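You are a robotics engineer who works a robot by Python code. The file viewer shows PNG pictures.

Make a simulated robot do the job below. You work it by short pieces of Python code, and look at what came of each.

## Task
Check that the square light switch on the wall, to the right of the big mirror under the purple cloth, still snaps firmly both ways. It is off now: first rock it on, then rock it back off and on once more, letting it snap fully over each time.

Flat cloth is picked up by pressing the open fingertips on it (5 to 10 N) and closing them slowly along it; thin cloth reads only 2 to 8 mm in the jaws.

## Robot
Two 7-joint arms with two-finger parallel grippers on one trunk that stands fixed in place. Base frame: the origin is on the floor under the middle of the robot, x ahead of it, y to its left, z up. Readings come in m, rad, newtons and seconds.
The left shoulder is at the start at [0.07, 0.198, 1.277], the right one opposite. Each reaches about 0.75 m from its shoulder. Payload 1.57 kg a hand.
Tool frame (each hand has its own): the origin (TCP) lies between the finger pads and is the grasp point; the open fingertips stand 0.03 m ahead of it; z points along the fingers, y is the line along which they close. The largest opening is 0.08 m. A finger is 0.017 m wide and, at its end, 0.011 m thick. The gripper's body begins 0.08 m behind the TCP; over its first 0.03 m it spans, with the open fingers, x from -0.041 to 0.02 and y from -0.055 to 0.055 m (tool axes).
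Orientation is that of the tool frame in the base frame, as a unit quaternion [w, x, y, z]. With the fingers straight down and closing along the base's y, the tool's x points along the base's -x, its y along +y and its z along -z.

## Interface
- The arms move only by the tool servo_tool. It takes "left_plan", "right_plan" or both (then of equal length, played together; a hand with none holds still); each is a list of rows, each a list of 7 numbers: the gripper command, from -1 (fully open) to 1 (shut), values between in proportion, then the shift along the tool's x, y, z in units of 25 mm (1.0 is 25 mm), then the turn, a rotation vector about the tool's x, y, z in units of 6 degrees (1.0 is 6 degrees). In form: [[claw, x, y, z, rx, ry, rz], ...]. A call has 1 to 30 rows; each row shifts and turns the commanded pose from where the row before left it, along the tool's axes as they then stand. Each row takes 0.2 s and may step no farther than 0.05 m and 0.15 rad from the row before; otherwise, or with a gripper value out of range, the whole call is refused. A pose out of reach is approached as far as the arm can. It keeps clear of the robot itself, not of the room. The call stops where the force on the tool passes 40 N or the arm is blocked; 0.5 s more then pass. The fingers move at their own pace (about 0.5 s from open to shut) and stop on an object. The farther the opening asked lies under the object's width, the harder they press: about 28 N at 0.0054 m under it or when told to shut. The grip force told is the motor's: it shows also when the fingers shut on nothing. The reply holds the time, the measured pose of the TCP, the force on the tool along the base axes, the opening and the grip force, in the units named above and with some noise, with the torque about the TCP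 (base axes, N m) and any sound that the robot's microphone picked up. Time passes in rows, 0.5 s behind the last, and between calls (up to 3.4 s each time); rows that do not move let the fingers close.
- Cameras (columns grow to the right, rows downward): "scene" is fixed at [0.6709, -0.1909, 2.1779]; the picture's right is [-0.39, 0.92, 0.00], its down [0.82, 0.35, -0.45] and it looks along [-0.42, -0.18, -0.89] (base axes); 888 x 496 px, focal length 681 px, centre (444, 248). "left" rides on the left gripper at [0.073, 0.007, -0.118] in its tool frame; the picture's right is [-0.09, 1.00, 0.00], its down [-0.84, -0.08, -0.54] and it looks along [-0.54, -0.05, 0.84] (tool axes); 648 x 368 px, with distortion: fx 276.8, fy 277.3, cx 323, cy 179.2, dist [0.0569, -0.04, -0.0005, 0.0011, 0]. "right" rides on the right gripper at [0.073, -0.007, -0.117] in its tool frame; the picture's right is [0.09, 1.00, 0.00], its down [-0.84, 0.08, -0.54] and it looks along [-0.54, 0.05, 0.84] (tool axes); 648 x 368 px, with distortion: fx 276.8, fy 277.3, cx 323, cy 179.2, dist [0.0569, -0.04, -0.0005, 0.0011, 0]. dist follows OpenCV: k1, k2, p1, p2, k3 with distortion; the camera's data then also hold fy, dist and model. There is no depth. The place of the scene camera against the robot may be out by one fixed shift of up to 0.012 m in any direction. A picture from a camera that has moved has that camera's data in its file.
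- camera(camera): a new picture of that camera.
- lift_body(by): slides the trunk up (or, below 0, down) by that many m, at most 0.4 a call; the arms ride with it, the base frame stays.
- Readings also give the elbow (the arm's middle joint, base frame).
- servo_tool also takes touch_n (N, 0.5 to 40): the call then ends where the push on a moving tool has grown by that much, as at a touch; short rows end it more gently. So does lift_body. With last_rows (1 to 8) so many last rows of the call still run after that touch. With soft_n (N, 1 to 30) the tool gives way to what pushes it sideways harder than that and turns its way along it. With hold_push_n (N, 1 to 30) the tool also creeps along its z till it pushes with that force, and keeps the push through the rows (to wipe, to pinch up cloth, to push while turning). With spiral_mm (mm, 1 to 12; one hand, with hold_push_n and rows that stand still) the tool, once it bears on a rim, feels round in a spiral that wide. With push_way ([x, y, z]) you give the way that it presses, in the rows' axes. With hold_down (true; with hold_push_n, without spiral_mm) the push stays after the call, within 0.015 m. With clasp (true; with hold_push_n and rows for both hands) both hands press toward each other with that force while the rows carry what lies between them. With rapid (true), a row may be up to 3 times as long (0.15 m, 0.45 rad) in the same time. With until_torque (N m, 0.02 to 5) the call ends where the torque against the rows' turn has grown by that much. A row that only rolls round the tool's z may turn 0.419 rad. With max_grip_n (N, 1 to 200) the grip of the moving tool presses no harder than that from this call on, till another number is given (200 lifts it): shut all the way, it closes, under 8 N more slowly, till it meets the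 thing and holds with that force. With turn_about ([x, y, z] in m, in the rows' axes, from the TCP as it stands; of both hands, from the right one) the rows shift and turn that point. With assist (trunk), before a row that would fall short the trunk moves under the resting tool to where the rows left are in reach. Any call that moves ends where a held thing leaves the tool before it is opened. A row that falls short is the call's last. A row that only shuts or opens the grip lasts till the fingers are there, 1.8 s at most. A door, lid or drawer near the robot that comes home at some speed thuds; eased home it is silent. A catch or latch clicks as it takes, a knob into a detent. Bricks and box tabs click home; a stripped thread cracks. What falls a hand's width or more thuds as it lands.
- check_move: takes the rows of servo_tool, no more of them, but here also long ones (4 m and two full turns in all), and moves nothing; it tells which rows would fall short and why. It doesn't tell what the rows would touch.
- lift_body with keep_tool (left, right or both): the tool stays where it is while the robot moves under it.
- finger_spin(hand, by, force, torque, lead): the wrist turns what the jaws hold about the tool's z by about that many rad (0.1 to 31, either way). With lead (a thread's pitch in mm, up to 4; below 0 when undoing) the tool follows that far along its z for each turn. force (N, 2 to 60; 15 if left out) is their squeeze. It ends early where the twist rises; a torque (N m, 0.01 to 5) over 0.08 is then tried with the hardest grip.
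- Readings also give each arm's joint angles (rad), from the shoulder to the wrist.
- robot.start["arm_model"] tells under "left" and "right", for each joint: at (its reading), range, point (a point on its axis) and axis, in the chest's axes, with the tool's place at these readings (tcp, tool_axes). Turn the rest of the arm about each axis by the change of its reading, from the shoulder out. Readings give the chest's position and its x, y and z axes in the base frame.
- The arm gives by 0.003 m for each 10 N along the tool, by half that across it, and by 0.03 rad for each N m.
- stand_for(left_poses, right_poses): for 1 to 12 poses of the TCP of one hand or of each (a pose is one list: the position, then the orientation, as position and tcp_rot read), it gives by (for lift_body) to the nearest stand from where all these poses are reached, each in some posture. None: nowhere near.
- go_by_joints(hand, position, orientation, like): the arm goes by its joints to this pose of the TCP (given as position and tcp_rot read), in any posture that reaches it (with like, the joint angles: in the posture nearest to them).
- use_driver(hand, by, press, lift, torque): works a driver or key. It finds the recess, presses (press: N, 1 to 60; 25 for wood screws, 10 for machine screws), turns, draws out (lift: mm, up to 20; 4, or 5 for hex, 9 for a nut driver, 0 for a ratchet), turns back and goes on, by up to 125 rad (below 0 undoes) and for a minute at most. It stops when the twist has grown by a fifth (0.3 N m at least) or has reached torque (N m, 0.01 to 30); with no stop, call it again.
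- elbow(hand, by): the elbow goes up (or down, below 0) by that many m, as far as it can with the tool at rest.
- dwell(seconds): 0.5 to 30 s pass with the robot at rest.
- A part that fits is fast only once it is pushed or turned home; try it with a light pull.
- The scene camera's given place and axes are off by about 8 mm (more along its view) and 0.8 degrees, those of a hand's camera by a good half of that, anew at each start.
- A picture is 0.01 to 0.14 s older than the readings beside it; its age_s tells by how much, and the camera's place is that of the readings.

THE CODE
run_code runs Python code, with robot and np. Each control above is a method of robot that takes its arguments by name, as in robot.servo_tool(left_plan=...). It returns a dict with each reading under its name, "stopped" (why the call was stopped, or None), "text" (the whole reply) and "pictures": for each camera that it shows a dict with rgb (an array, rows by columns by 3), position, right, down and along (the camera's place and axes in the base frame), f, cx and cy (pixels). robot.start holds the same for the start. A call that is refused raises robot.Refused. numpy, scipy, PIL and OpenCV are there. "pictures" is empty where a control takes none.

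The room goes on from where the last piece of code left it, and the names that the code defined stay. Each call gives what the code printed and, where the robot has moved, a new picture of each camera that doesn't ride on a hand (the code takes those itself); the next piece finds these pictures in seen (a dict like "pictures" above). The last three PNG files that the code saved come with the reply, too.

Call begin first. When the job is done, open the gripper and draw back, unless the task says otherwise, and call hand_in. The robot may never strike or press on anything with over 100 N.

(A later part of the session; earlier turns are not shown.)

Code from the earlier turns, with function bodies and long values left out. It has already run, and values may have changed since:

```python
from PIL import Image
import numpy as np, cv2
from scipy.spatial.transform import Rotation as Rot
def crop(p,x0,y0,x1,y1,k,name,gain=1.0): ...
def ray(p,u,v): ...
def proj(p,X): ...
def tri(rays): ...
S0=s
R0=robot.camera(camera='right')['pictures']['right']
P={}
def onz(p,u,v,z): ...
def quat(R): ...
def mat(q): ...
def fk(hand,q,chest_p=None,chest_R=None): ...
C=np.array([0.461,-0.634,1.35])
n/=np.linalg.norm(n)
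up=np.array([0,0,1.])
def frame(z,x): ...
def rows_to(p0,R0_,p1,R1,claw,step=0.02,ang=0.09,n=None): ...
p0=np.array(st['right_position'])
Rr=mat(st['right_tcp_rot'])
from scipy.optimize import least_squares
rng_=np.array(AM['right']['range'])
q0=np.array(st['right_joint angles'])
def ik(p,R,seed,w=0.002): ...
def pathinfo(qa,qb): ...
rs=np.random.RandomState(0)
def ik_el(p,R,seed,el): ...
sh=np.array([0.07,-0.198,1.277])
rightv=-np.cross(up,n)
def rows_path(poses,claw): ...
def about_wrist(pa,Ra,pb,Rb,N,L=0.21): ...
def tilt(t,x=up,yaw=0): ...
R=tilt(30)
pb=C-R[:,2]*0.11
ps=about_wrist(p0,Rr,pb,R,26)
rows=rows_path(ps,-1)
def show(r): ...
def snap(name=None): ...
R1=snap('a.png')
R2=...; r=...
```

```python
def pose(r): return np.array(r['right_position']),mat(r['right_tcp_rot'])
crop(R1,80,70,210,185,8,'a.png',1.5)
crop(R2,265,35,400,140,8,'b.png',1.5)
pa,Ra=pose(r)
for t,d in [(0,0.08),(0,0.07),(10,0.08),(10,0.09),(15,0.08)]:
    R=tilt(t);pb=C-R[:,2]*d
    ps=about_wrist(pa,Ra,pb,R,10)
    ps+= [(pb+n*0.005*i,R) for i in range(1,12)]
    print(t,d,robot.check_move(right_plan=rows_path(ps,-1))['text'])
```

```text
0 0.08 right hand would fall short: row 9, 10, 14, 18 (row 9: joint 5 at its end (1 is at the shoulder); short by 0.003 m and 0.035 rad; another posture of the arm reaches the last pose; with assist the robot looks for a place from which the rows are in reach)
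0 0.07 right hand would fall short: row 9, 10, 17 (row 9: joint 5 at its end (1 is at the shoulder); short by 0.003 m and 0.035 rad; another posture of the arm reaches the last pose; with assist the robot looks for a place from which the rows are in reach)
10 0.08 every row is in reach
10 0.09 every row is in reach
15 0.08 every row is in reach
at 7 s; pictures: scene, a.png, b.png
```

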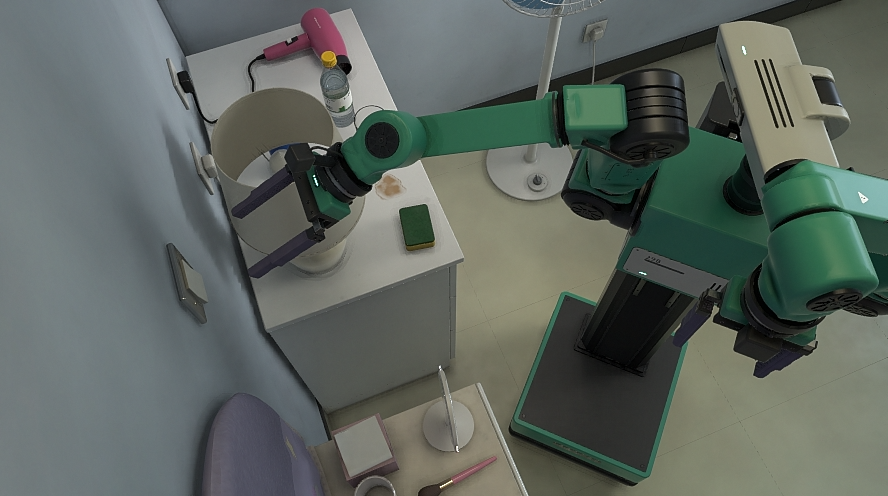

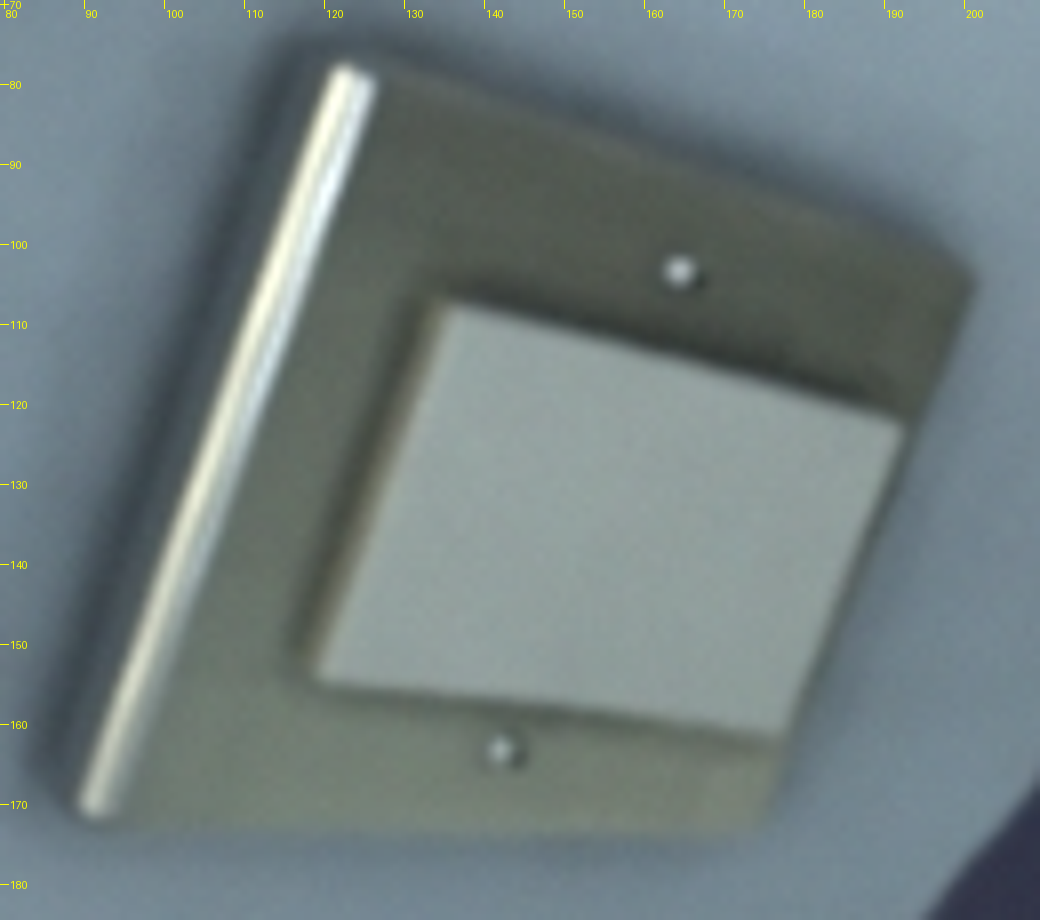

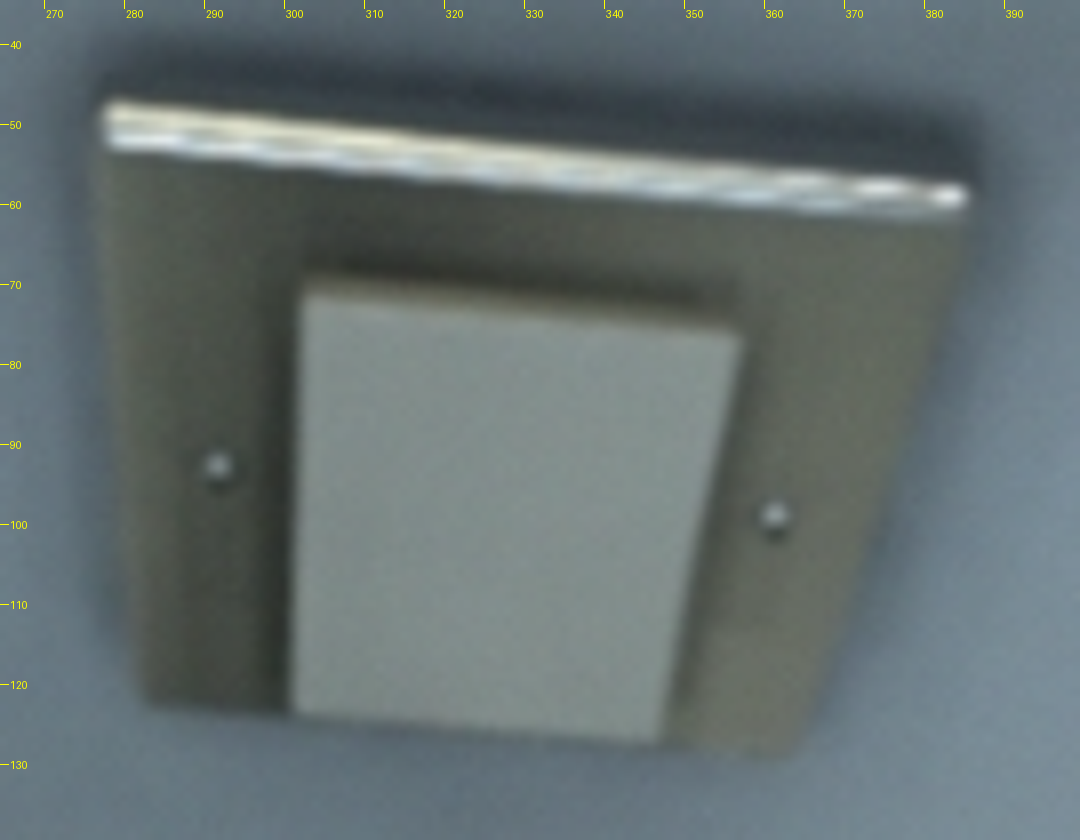

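```python
obs={'TR':[(R0,(73,249.5)),(R1,(135.5,107)),(R2,(357,76))],
'TL':[(R0,(113.5,272)),(R1,(119,154.5)),(R2,(302.3,71))],
'BR':[(R0,(112.5,210)),(R1,(193,122.5)),(R2,(347,127.3))],
'BL':[(R0,(146.5,232)),(R1,(177,161.5)),(R2,(301,123.5))],
'sR':[(R0,(82.3,227)),(R1,(165,103.5)),(R2,(361.3,99.3))],
'sL':[(R0,(135.3,258.5)),(R1,(142.5,163.3)),(R2,(291.7,93.2))]}
for k,v in obs.items():
    X,e=tri([ray(p,*uv) for p,uv in v]);P[k]=X;print(k,X.round(4),np.round(e,4),'depth',((X-C)@n).round(4))
R=tilt(10);pb=C-R[:,2]*0.09
r=robot.servo_tool(right_plan=rows_path(about_wrist(pa,Ra,pb,R,10),-1));show(r)
R3=snap('a.png')
uv=proj(R3,C).astype(int)
crop(R3,uv[0]-80,max(uv[1]-70,0),uv[0]+80,uv[1]+60,7,'b.png',1.5)
```

```text
TR [ 0.4527 -0.6552  1.3688] [0.0055 0.0027 0.0054] depth 0.0093
TL [ 0.4854 -0.6258  1.3671] [0.0048 0.0027 0.0057] depth 0.0112
BR [ 0.4481 -0.651   1.3115] [0.006  0.003  0.0062] depth 0.0031
BL [ 0.4815 -0.621   1.3097] [0.0052 0.0027 0.006 ] depth 0.0051
sR [ 0.4481 -0.6634  1.3415] [0.0058 0.003  0.0054] depth 0.012
sL [ 0.4956 -0.6221  1.3382] [0.0055 0.0029 0.0057] depth 0.0157
{'stopped': None, 'clock': 9.2, 'right_position': [0.3983, -0.5699, 1.3647], 'right_tcp_rot': [0.246, 0.709, -0.296, 0.591], 'right_ft_force': [0.3, 0.2, -0.5], 'right_ft_torque': [-0.01, 0.0, 0.03], 'right_width': 0.0801, 'right_grip_force': 0.1, 'right_joint angles': [2.56, -0.346, 2.033, 2.229, 2.695, 0.688, -2.14], 'right_elbow': [0.2146, -0.139, 1.4741], "right joints allow a turn about the tool's z of": [5.411, 0.0]}
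["right joints allow a turn about the tool's z of: [5.411, 0.0]"]
at 9 s; pictures: scene, a.png, b.png
```

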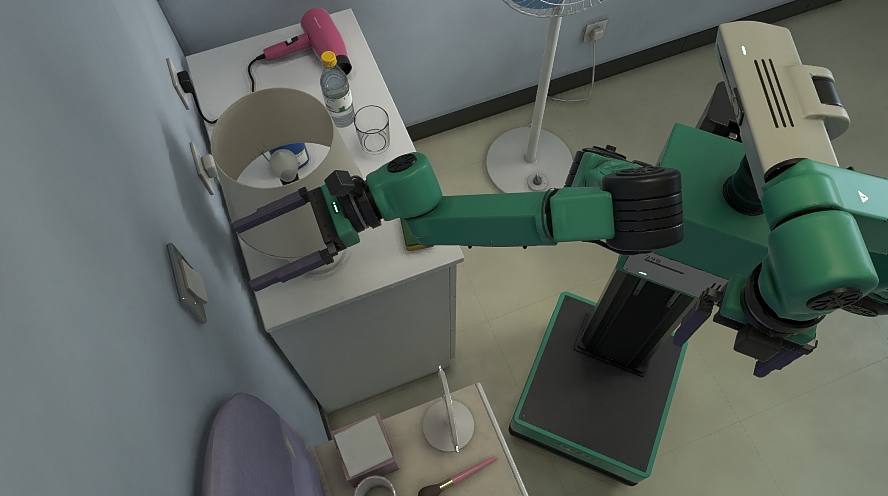

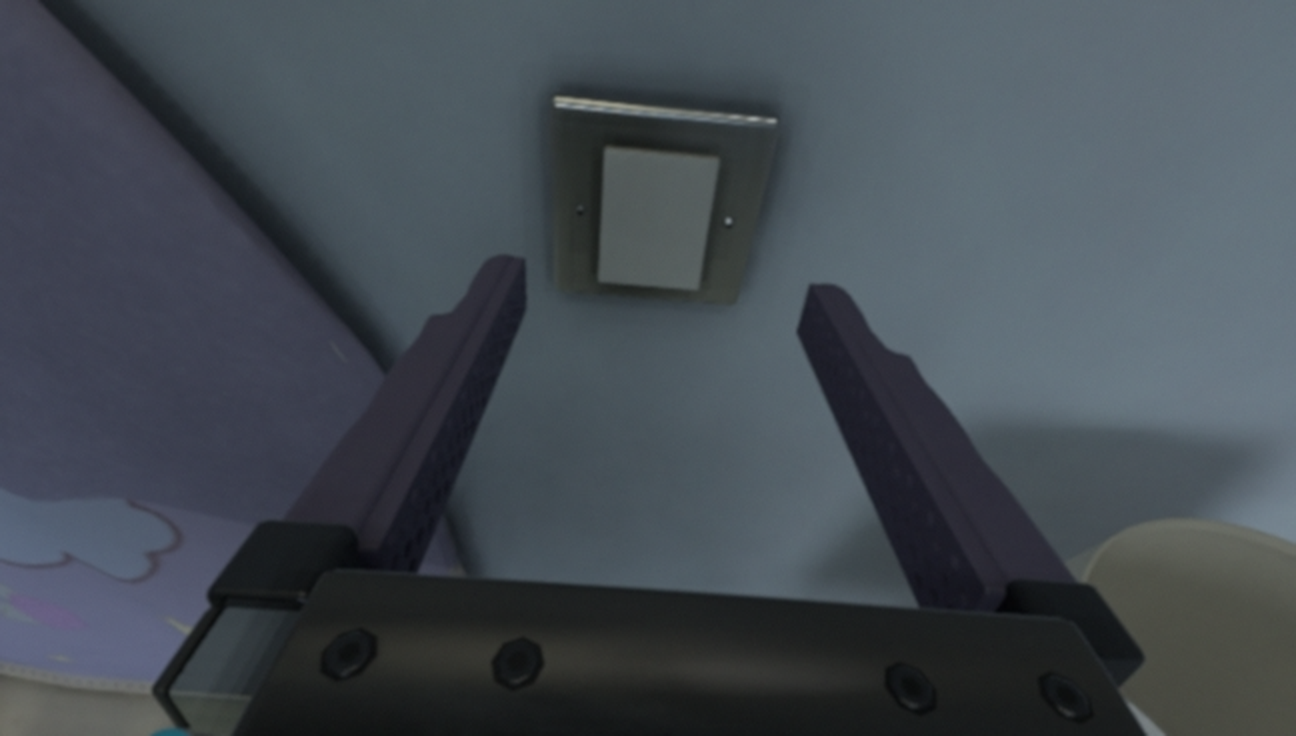

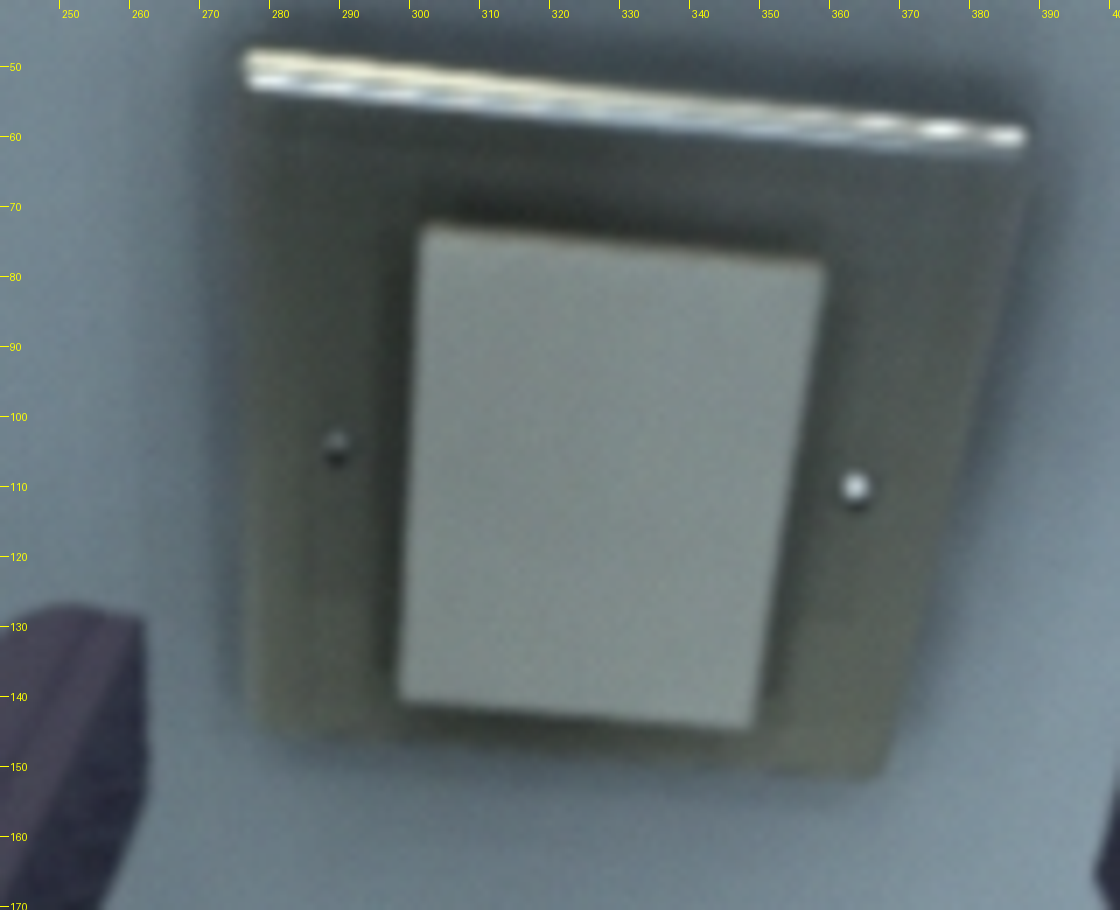

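```python
for k,uv in {'TR':(359.3,78),'TL':(301.8,72.8),'BR':(349,144.5),'BL':(298.5,140.5),'sR':(363.7,110.3),'sL':(289.7,104.5)}.items(): obs[k].append((R3,uv))
sobs={'TR':(182,259),'TL':(188.5,287),'BR':(201.5,275),'BL':(207.5,302),'sL':(195,303)}
def corr(p,x):
    M=np.c_[p['right'],p['down'],p['along']]
    M2=M@Rot.from_rotvec(x[3:6]).as_matrix()
    q=dict(p);q['position']=p['position']+M@x[:3];q['right'],q['down'],q['along']=M2.T
    return q
keys=list(obs)
p3,Rt3=pose(r)
for y in (-0.04,0.04):
    for x in (0.0085,0,-0.0085): print(y,x,proj(R3,p3+Rt3@np.array([x,y,0.03])).round(1))
def res(v):
    out=[]
    for i,k in enumerate(keys):
        X=v[12+3*i:15+3*i]
        for p,uv in obs[k]: out+=list((proj(corr(p,v[:6]),X)-uv)/0.8)
        if k in sobs: out+=list((proj(corr(S0,v[6:12]),X)-sobs[k])/1.0)
    out+=list(v[:3]/0.003)+list(v[3:6]/0.006)+list(v[6:9]/0.007)+list(v[9:12]/0.009)
    return np.array(out)
v0=np.r_[np.zeros(12),np.concatenate([P[k] for k in keys])]
f=least_squares(res,v0,x_scale=0.01)
print(f.x[:12].round(4),np.sqrt(np.mean(f.fun**2)))
cov=np.linalg.inv(f.jac.T@f.jac);print(np.sqrt(np.diag(cov)).round(4)[:15])
for i,k in enumerate(keys): P[k]=f.x[12+3*i:15+3*i];print(k,P[k].round(4),((P[k]-C)@n).round(4))
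for y in (-0.04,0.04):
    for x in (0.0085,0,-0.0085): print(y,x,proj(corr(R3,f.x[:6]),p3+Rt3@np.array([x,y,0.03])).round(1))
crop(R3,230,110,440,190,6,'a.png',1.8)
```

```text
-0.04 0.0085 [253.2 129.8]
-0.04 0 [253.9 143.4]
-0.04 -0.0085 [254.5 156.2]
0.04 0.0085 [391.  141.2]
0.04 0 [387.8 154.2]
0.04 -0.0085 [384.8 166.4]
[-0.0036  0.0017 -0.0026  0.0004 -0.0056  0.0042  0.0014  0.0036  0.0006
 -0.0047  0.0007 -0.0021] 0.40785792044382135
[0.0014 0.001  0.002  0.0041 0.0042 0.005  0.0056 0.0054 0.0066 0.006
 0.0056 0.0084 0.0011 0.0011 0.0013]
TR [ 0.4515 -0.6534  1.3742] 0.0072
TL [ 0.482  -0.6232  1.3745] 0.007
BR [ 0.4463 -0.6483  1.3189] -0.0001
BL [ 0.4777 -0.6179  1.3191] 0.0002
sR [ 0.4474 -0.6619  1.3467] 0.0104
sL [ 0.4914 -0.6193  1.3466] 0.0107
-0.04 0.0085 [261.9 128.1]
-0.04 0 [262.5 141.4]
-0.04 -0.0085 [263.  154.1]
0.04 0.0085 [397.5 138.6]
0.04 0 [394.3 151.4]
0.04 -0.0085 [391.2 163.6]
at 9 s; pictures: a.png
```

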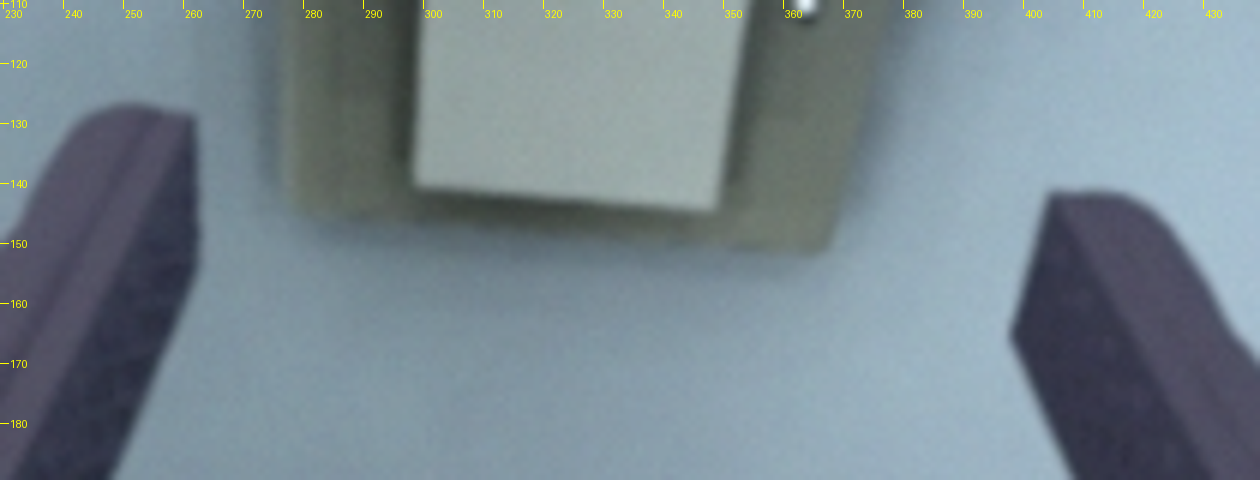

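```python
CAM=f.x[:6].copy()
w=(P['TL']-P['TR']+P['BL']-P['BR']+P['sL']-P['sR']);w[2]=0;w/=np.linalg.norm(w)
n=np.cross(w,up);print(n,w)
K=np.mean([P[k] for k in ['TL','TR','BL','BR']],0)
K=K+n*((P['sL']+P['sR'])/2-K)@n if False else K+n*(((P['sL']+P['sR'])/2-K)@n)   # centre, on the plate's face
print(K)
RT=tilt(10)
def tcp_for(h,d): # fingertip centre h above the pivot, d before the plate
    return K+up*h-n*d-0.03*RT[:,2]
def tipinfo(r):
    p,R=pose(r);t=p+0.03*R[:,2]-K
    F=np.array(r['right_ft_force'])
    print('tip: side %.4f up %.4f off-plate %.4f  push %.1f N'%(t@w,t[2],-t@n,-F@n),F,'stopped',r['stopped'])
    ex=[l for l in r['text'].split('\n') if not l.startswith(('left_','right','chest','trunk','clock'))]
    if ex: print(ex)
r=robot.servo_tool(right_plan=[[1,0,0,0,0,0,0]]*3);tipinfo(r);print(r['right_width'])
pa,Ra=pose(r)
rows=rows_to(pa,Ra,tcp_for(-0.022,0.022),RT,1,step=0.006)+[[1,0,0,0,0,0,0]]*2
print(robot.check_move(right_plan=rows)['text'])
r=robot.servo_tool(right_plan=rows,touch_n=4);tipinfo(r);show(r)
R4=snap('a.png')
crop(seen['scene'] if False else robot.camera(camera='scene')['pictures']['scene'],150,220,270,335,8,'b.png',1.5)
```

```text
[ 0.69779437 -0.71629814  0.        ] [0.71629814 0.69779437 0.        ]
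[ 0.46925654 -0.64071264  1.34668924]
tip: side -0.0015 up 0.0127 off-plate 0.0709  push 0.4 N [-0.3  0.3 -0.8] stopped None
0.0
every row is in reach
tip: side 0.0006 up -0.0213 off-plate 0.0226  push 0.2 N [0.4 0.7 0.4] stopped None
{'stopped': None, 'clock': 13.6, 'right_position': [0.4332, -0.603, 1.3306], 'right_tcp_rot': [0.247, 0.706, -0.298, 0.593], 'right_ft_force': [0.4, 0.7, 0.4], 'right_mean force': [0.12, -0.09, -0.06], 'right_ft_torque': [-0.01, -0.02, 0.01], 'right_width': 0.0, 'right_grip_force': 22.0, 'right_joint angles': [2.395, -0.192, 2.065, 2.04, 2.838, 0.702, -2.189], 'right_elbow': [0.2475, -0.175, 1.4494], "right joints allow a turn about the tool's z of": [5.236, -1.745]}
["right joints allow a turn about the tool's z of: [5.236, -1.745]"]
at 14 s; pictures: scene, a.png, b.png
```

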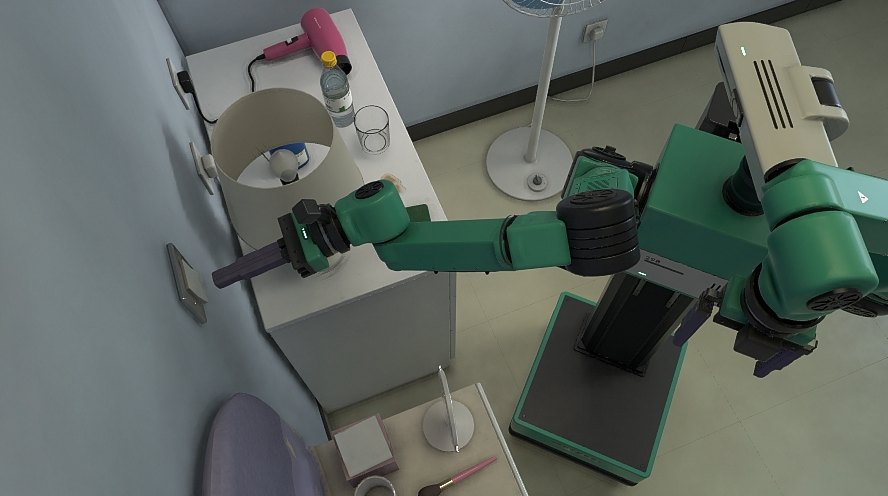

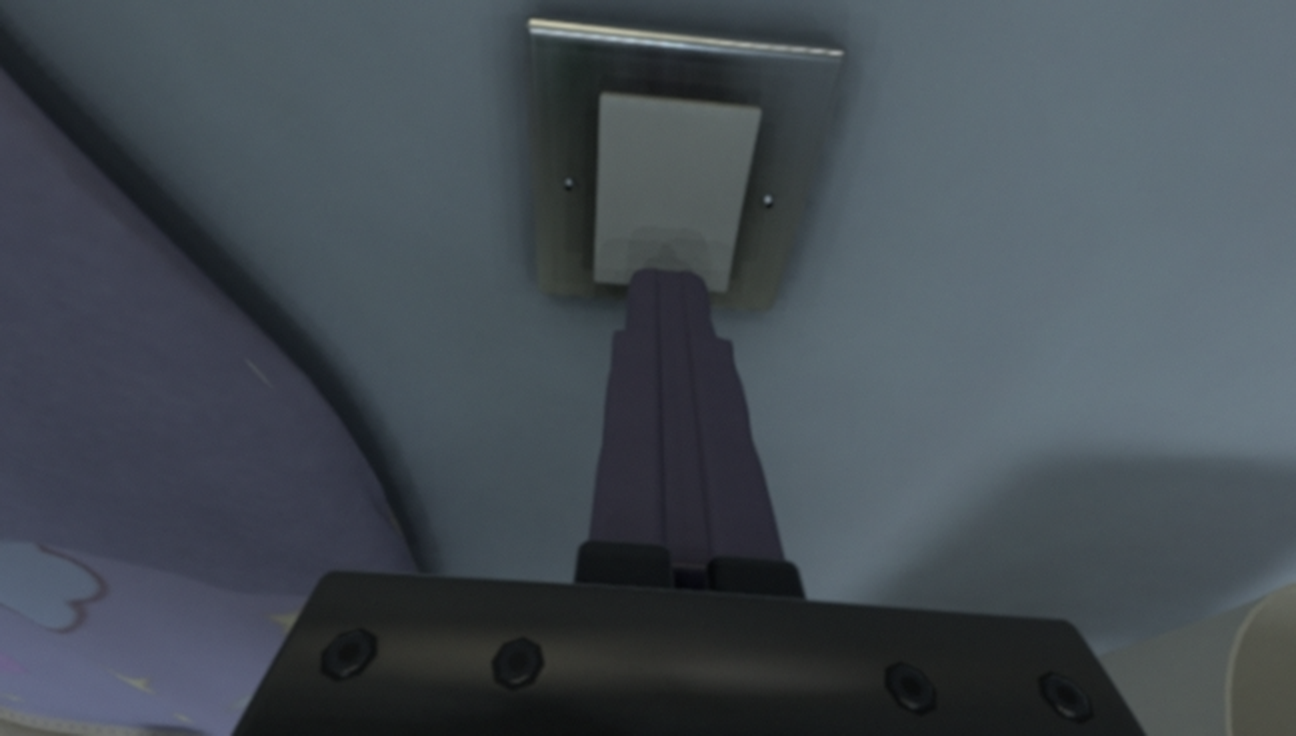

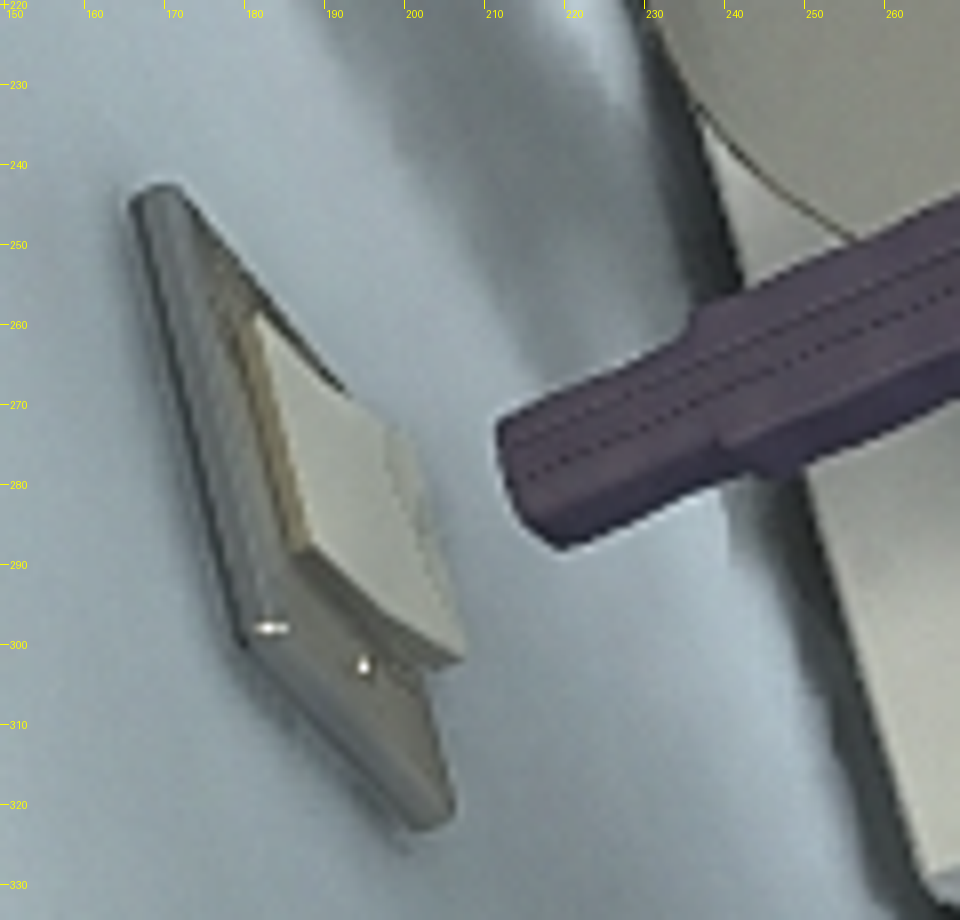

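```python
def along(dist,N):
    d=RT.T@n*dist/N/0.025
    return [[1.0,float(d[0]),float(d[1]),float(d[2]),0,0,0] for _ in range(N)]
def goto(r,h,d,step=0.005,**kw):
    pa,Ra=pose(r)
    return robot.servo_tool(right_plan=rows_to(pa,Ra,tcp_for(h,d),RT,1,step=step),**kw)
def look(tag=''):
    p=snap('a%s.png'%tag);sc=robot.camera(camera='scene')['pictures']['scene']
    crop(sc,150,220,270,335,8,'b%s.png'%tag,1.5);return p,sc
r=robot.servo_tool(right_plan=along(0.020,20),touch_n=8);tipinfo(r);print(r['text'])
r=robot.servo_tool(right_plan=along(-0.018,6));tipinfo(r)
V1=look()
```

```text
tip: side 0.0009 up -0.0217 off-plate 0.0036  push 0.1 N [-0.2 -0.1  0.4] stopped None
['heard: click']
clock: 18.1
left_position: [0.3303, -0.003, 1.4476]
left_tcp_rot: [0.0, 0.0, 1.0, 0.0]
left_ft_force: [-0.2, 0.1, -0.4]
left_ft_torque: [-0.01, 0.02, 0.0]
left_width: 0.0802
left_grip_force: 0.0
left_joint angles: [2.831, 0.052, -1.883, 1.054, 2.794, -2.014, 1.089]
left_elbow: [0.1546, 0.1869, 1.5088]
right_position: [0.4466, -0.6165, 1.3302]
right_tcp_rot: [0.246, 0.706, -0.296, 0.594]
right_ft_force: [-0.2, -0.1, 0.4]
right_ft_torque: [0.0, -0.02, 0.0]
right_width: 0.0
right_grip_force: 21.8
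right_joint angles: [2.365, -0.134, 2.065, 1.944, 2.833, 0.67, -2.182]
right_elbow: [0.2532, -0.1881, 1.4467]
right joints allow a turn about the tool's z of: [5.236, -1.745]
trunk travel left (down, up): [-0.85, 0.09]
chest position: [0.0028, -0.0004, 1.2759]
chest axes: [[1.0, 0.0, -0.0018], [0.0, 1.0, 0.0009], [0.0018, -0.0009, 1.0]]
heard: click
tip: side -0.0004 up -0.0216 off-plate 0.0194  push 0.0 N [0.2 0.2 0.1] stopped None
at 20 s; pictures: scene, a.png, b.png
```

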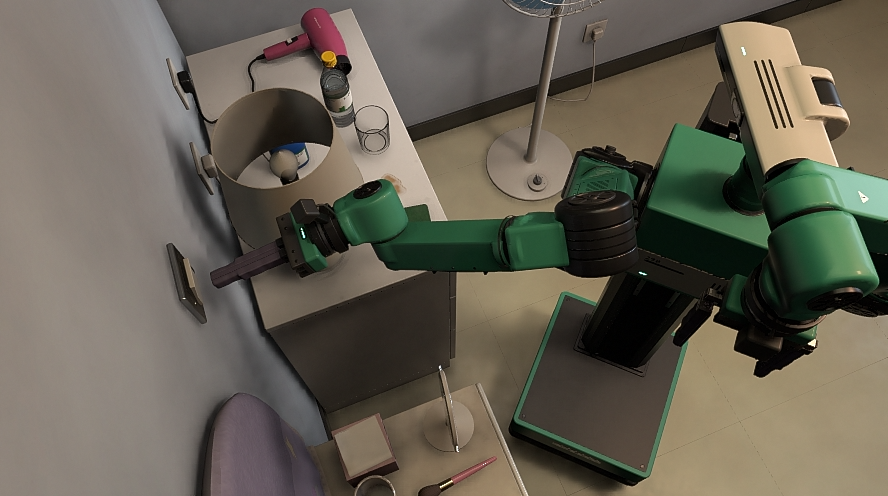

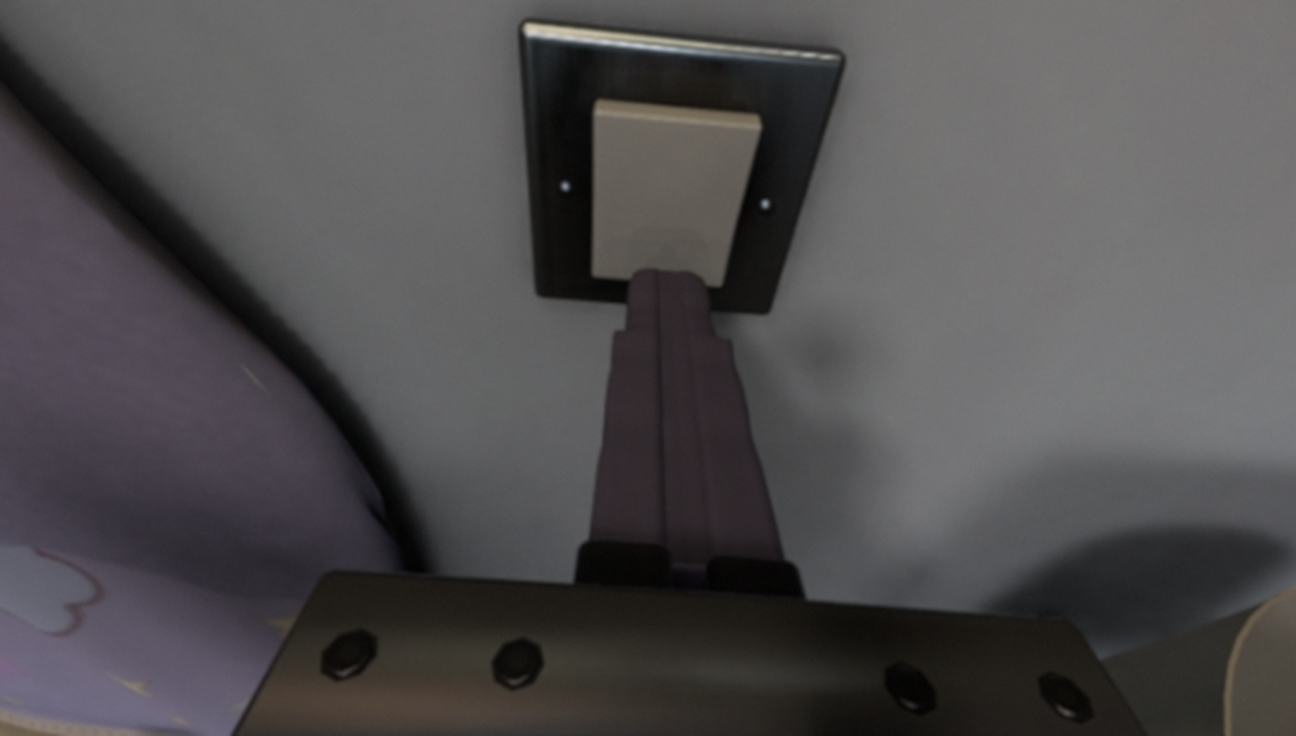

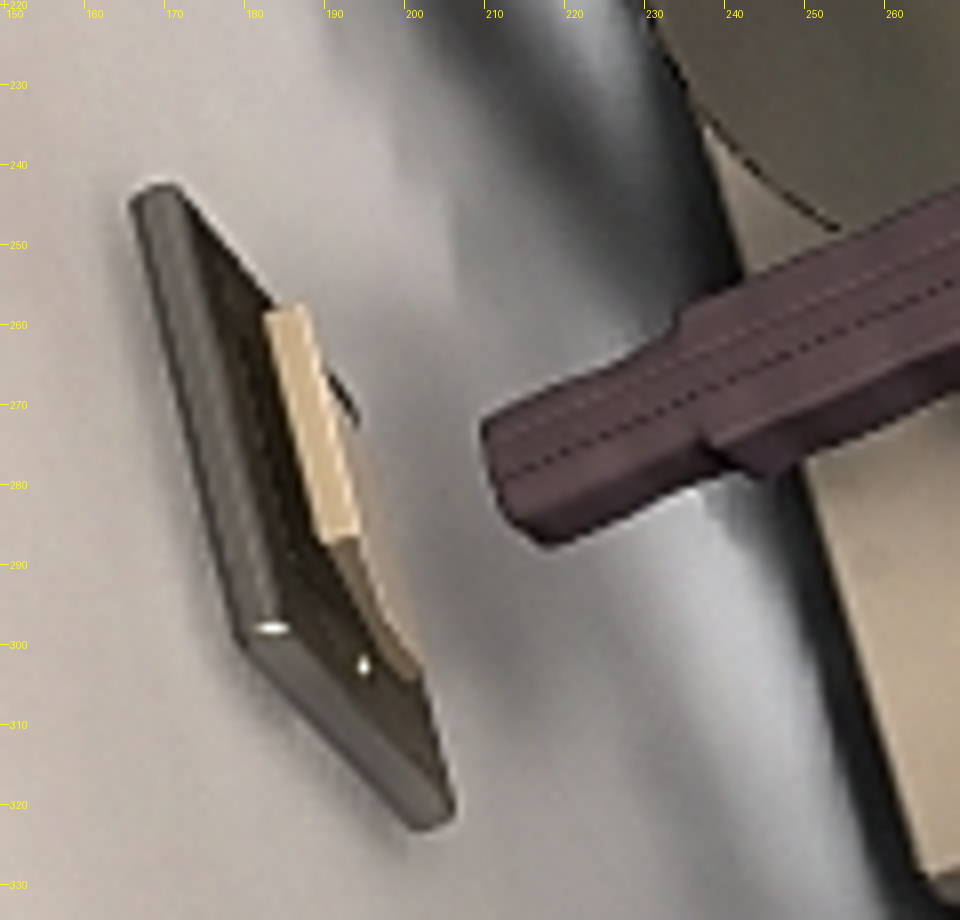

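```python
r=goto(r,0.014,0.022,touch_n=4);tipinfo(r)
if r['stopped'] is None:
    r=robot.servo_tool(right_plan=along(0.019,19),touch_n=8);tipinfo(r)
    r=robot.servo_tool(right_plan=along(-0.020,6));tipinfo(r)
V2=look()
```

```text
tip: side 0.0013 up 0.0142 off-plate 0.0227  push -0.4 N [ 0.1 -0.4  0.1] stopped None
tip: side 0.0009 up 0.0143 off-plate 0.0047  push -0.1 N [-0.3 -0.5 -0.3] stopped None
tip: side 0.0005 up 0.0137 off-plate 0.0247  push -0.6 N [ 0.6 -0.2 -0.2] stopped None
at 28 s; pictures: scene, a.png, b.png
```

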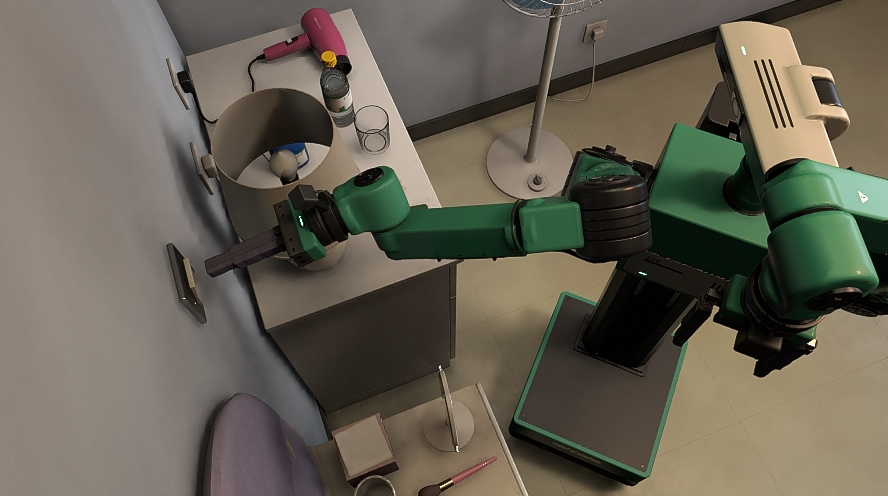

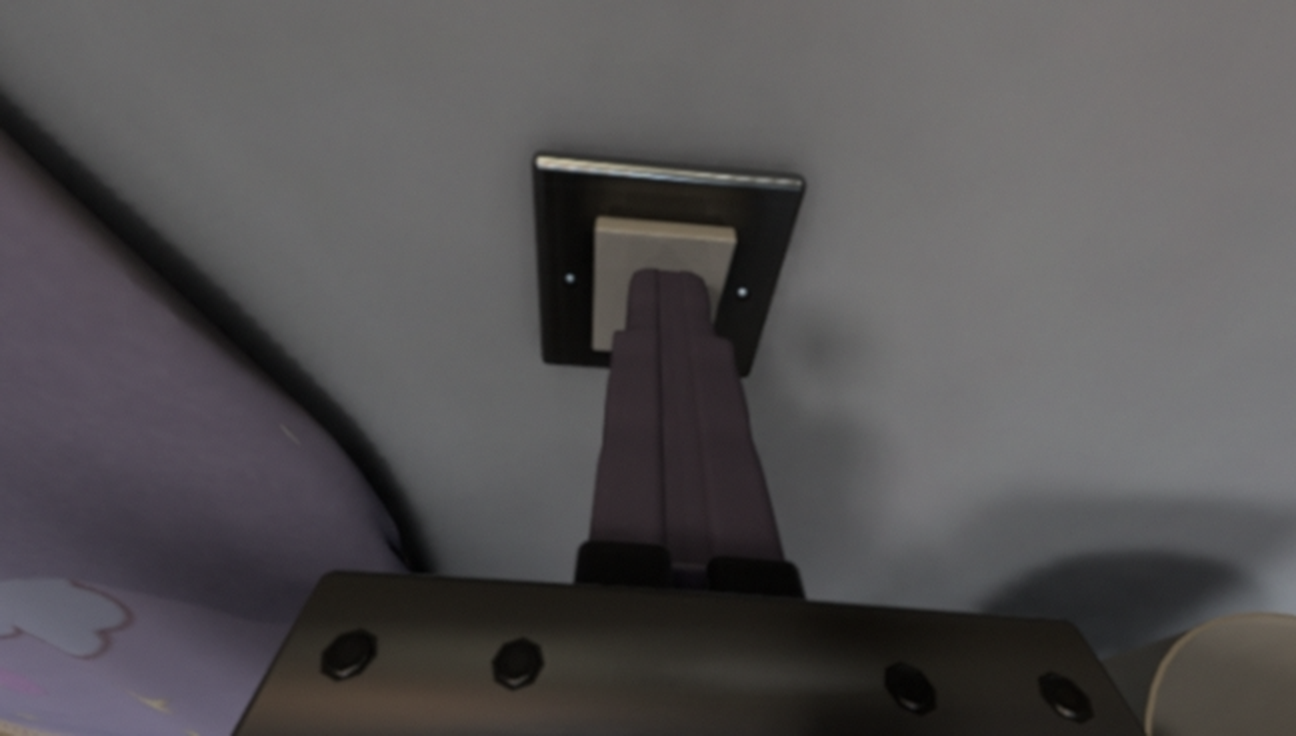

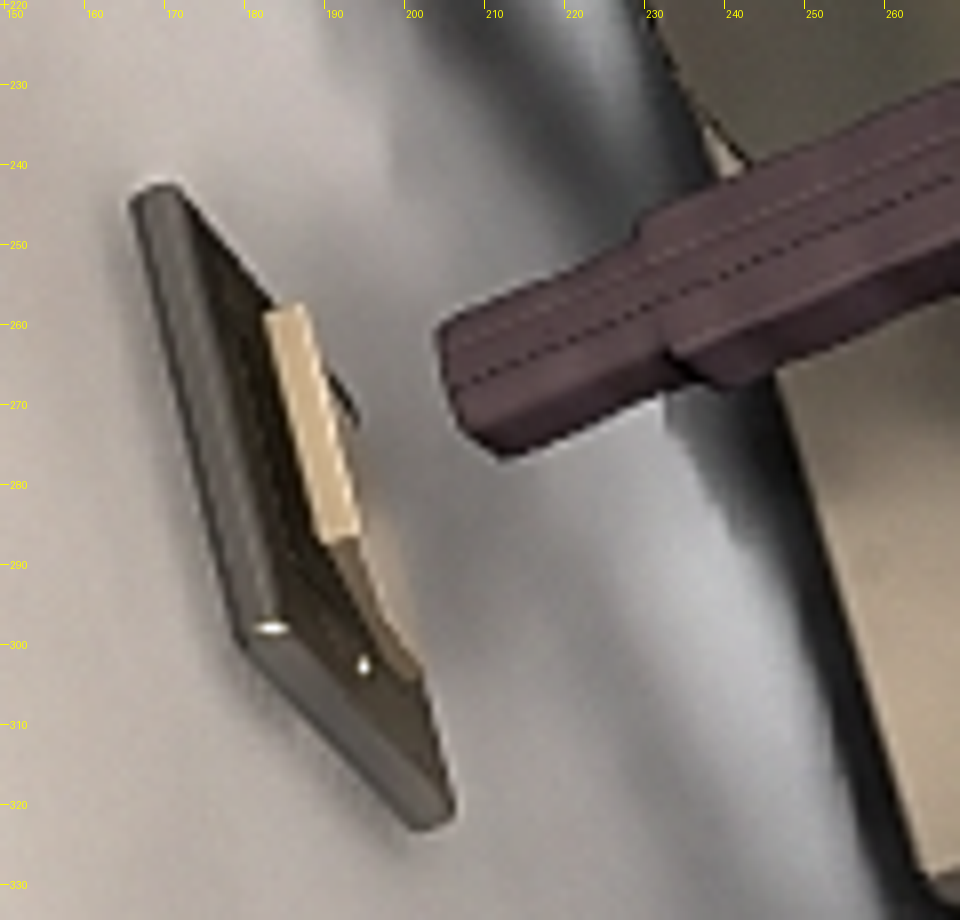

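```python
r=goto(r,0.017,0.018,touch_n=4);tipinfo(r)
if r['stopped'] is None:
    p_,R_=pose(r);d0=-(p_+0.03*R_[:,2]-K)@n
    r=robot.servo_tool(right_plan=along(d0-0.000,19),touch_n=8);tipinfo(r)
    Vp=snap('c.png')
    r=robot.servo_tool(right_plan=along(-0.020,6));tipinfo(r)
V2=look()
```

```text
tip: side -0.0002 up 0.0186 off-plate 0.0173  push 0.6 N [-0.4  0.5  0.1] stopped None
tip: side 0.0012 up 0.0183 off-plate 0.0009  push 0.1 N [0.4 0.5 1.1] stopped None
['heard: click']
tip: side -0.0006 up 0.0188 off-plate 0.0188  push 0.0 N [0.  0.  0.4] stopped None
at 34 s; pictures: scene, c.png, a.png, b.png
```

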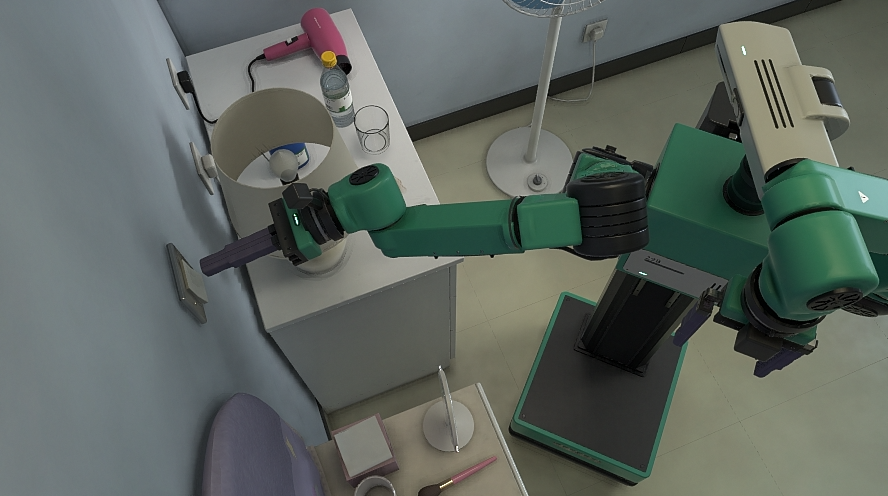

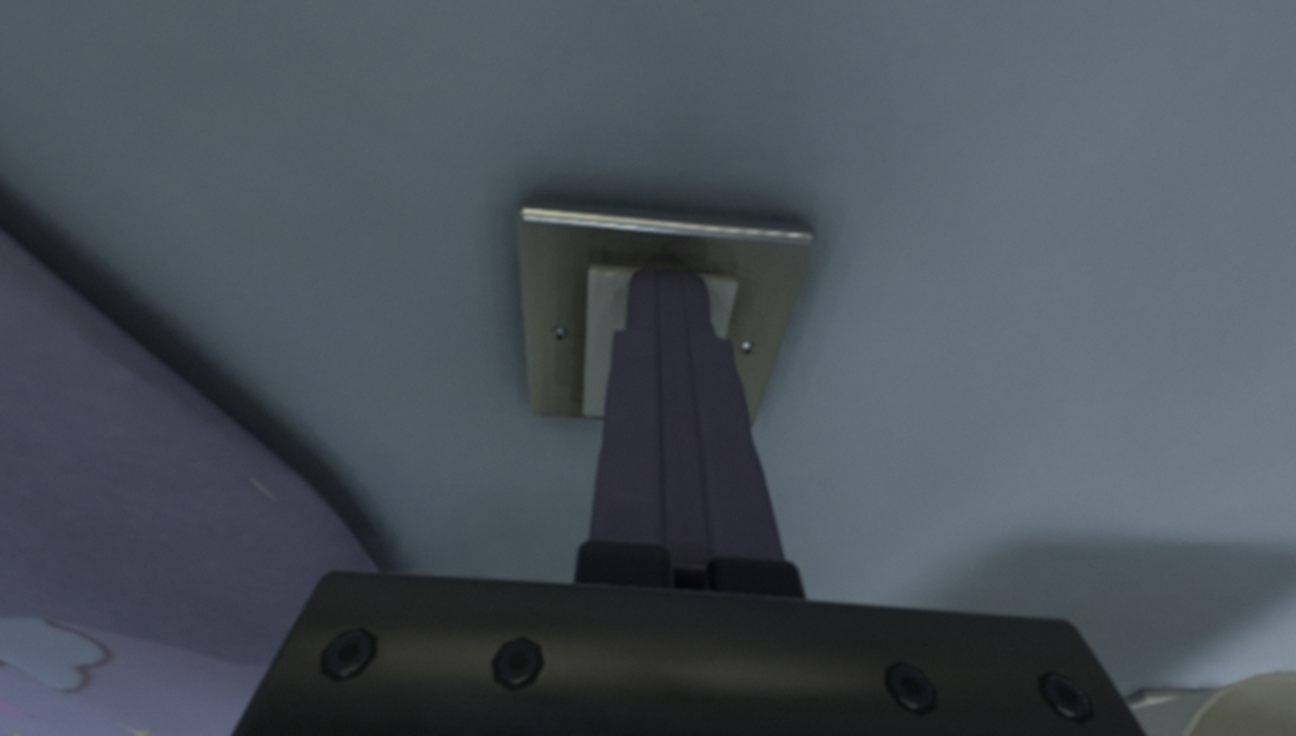

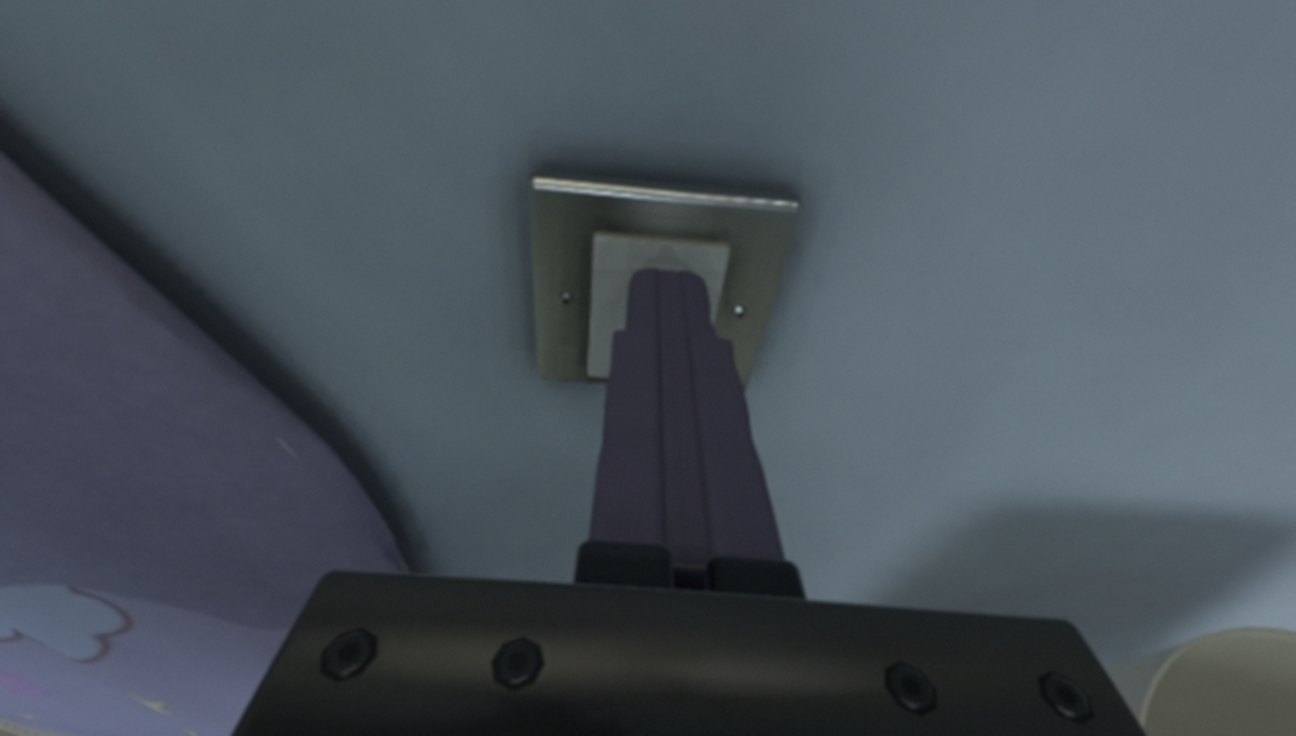

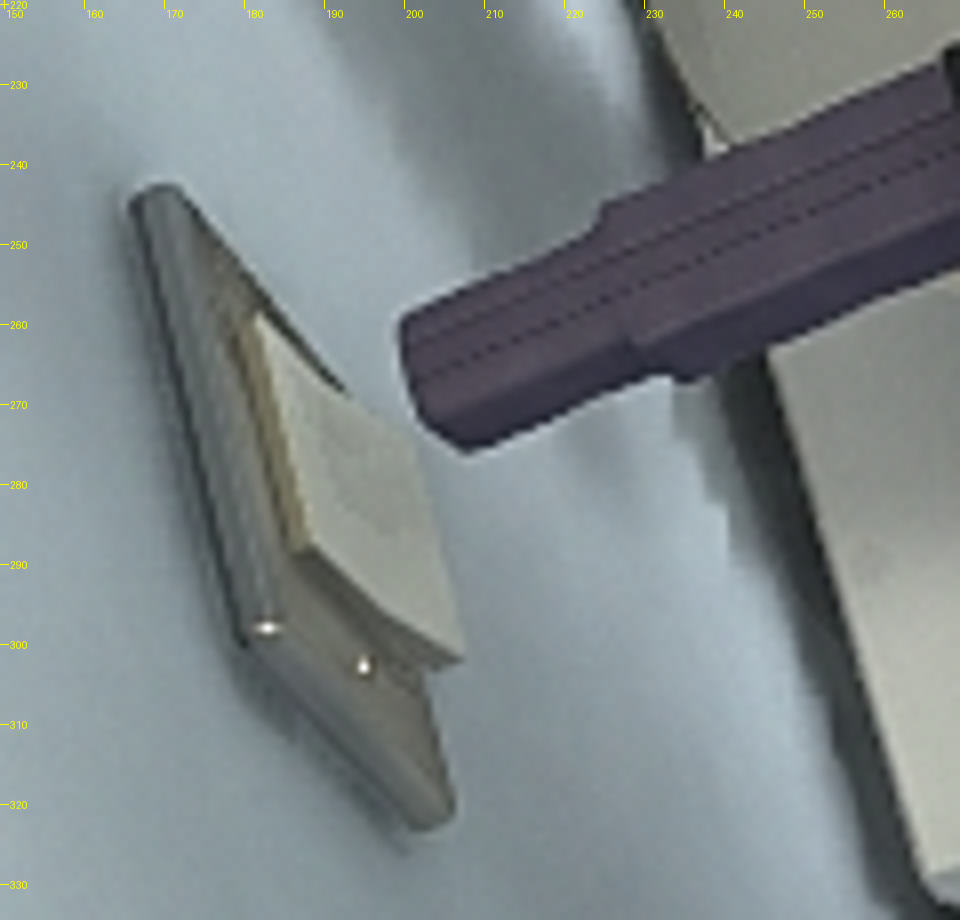

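```python
r=goto(r,-0.022,0.019,touch_n=4);tipinfo(r)
if r['stopped'] is None:
    p_,R_=pose(r);d0=-(p_+0.03*R_[:,2]-K)@n
    r=robot.servo_tool(right_plan=along(d0-0.001,19),touch_n=8);tipinfo(r)
    r=robot.servo_tool(right_plan=along(-0.022,6));tipinfo(r)
V3=look()
```

```text
tip: side 0.0022 up -0.0221 off-plate 0.0194  push 0.1 N [ 0.1  0.3 -0.2] stopped None
tip: side 0.0006 up -0.0203 off-plate 0.0026  push 3.1 N [-2.   2.4 -0.7] stopped None
['heard: click']
tip: side 0.0010 up -0.0197 off-plate 0.0224  push -0.6 N [ 0.2 -0.7  0. ] stopped None
at 43 s; pictures: scene, a.png, b.png
```

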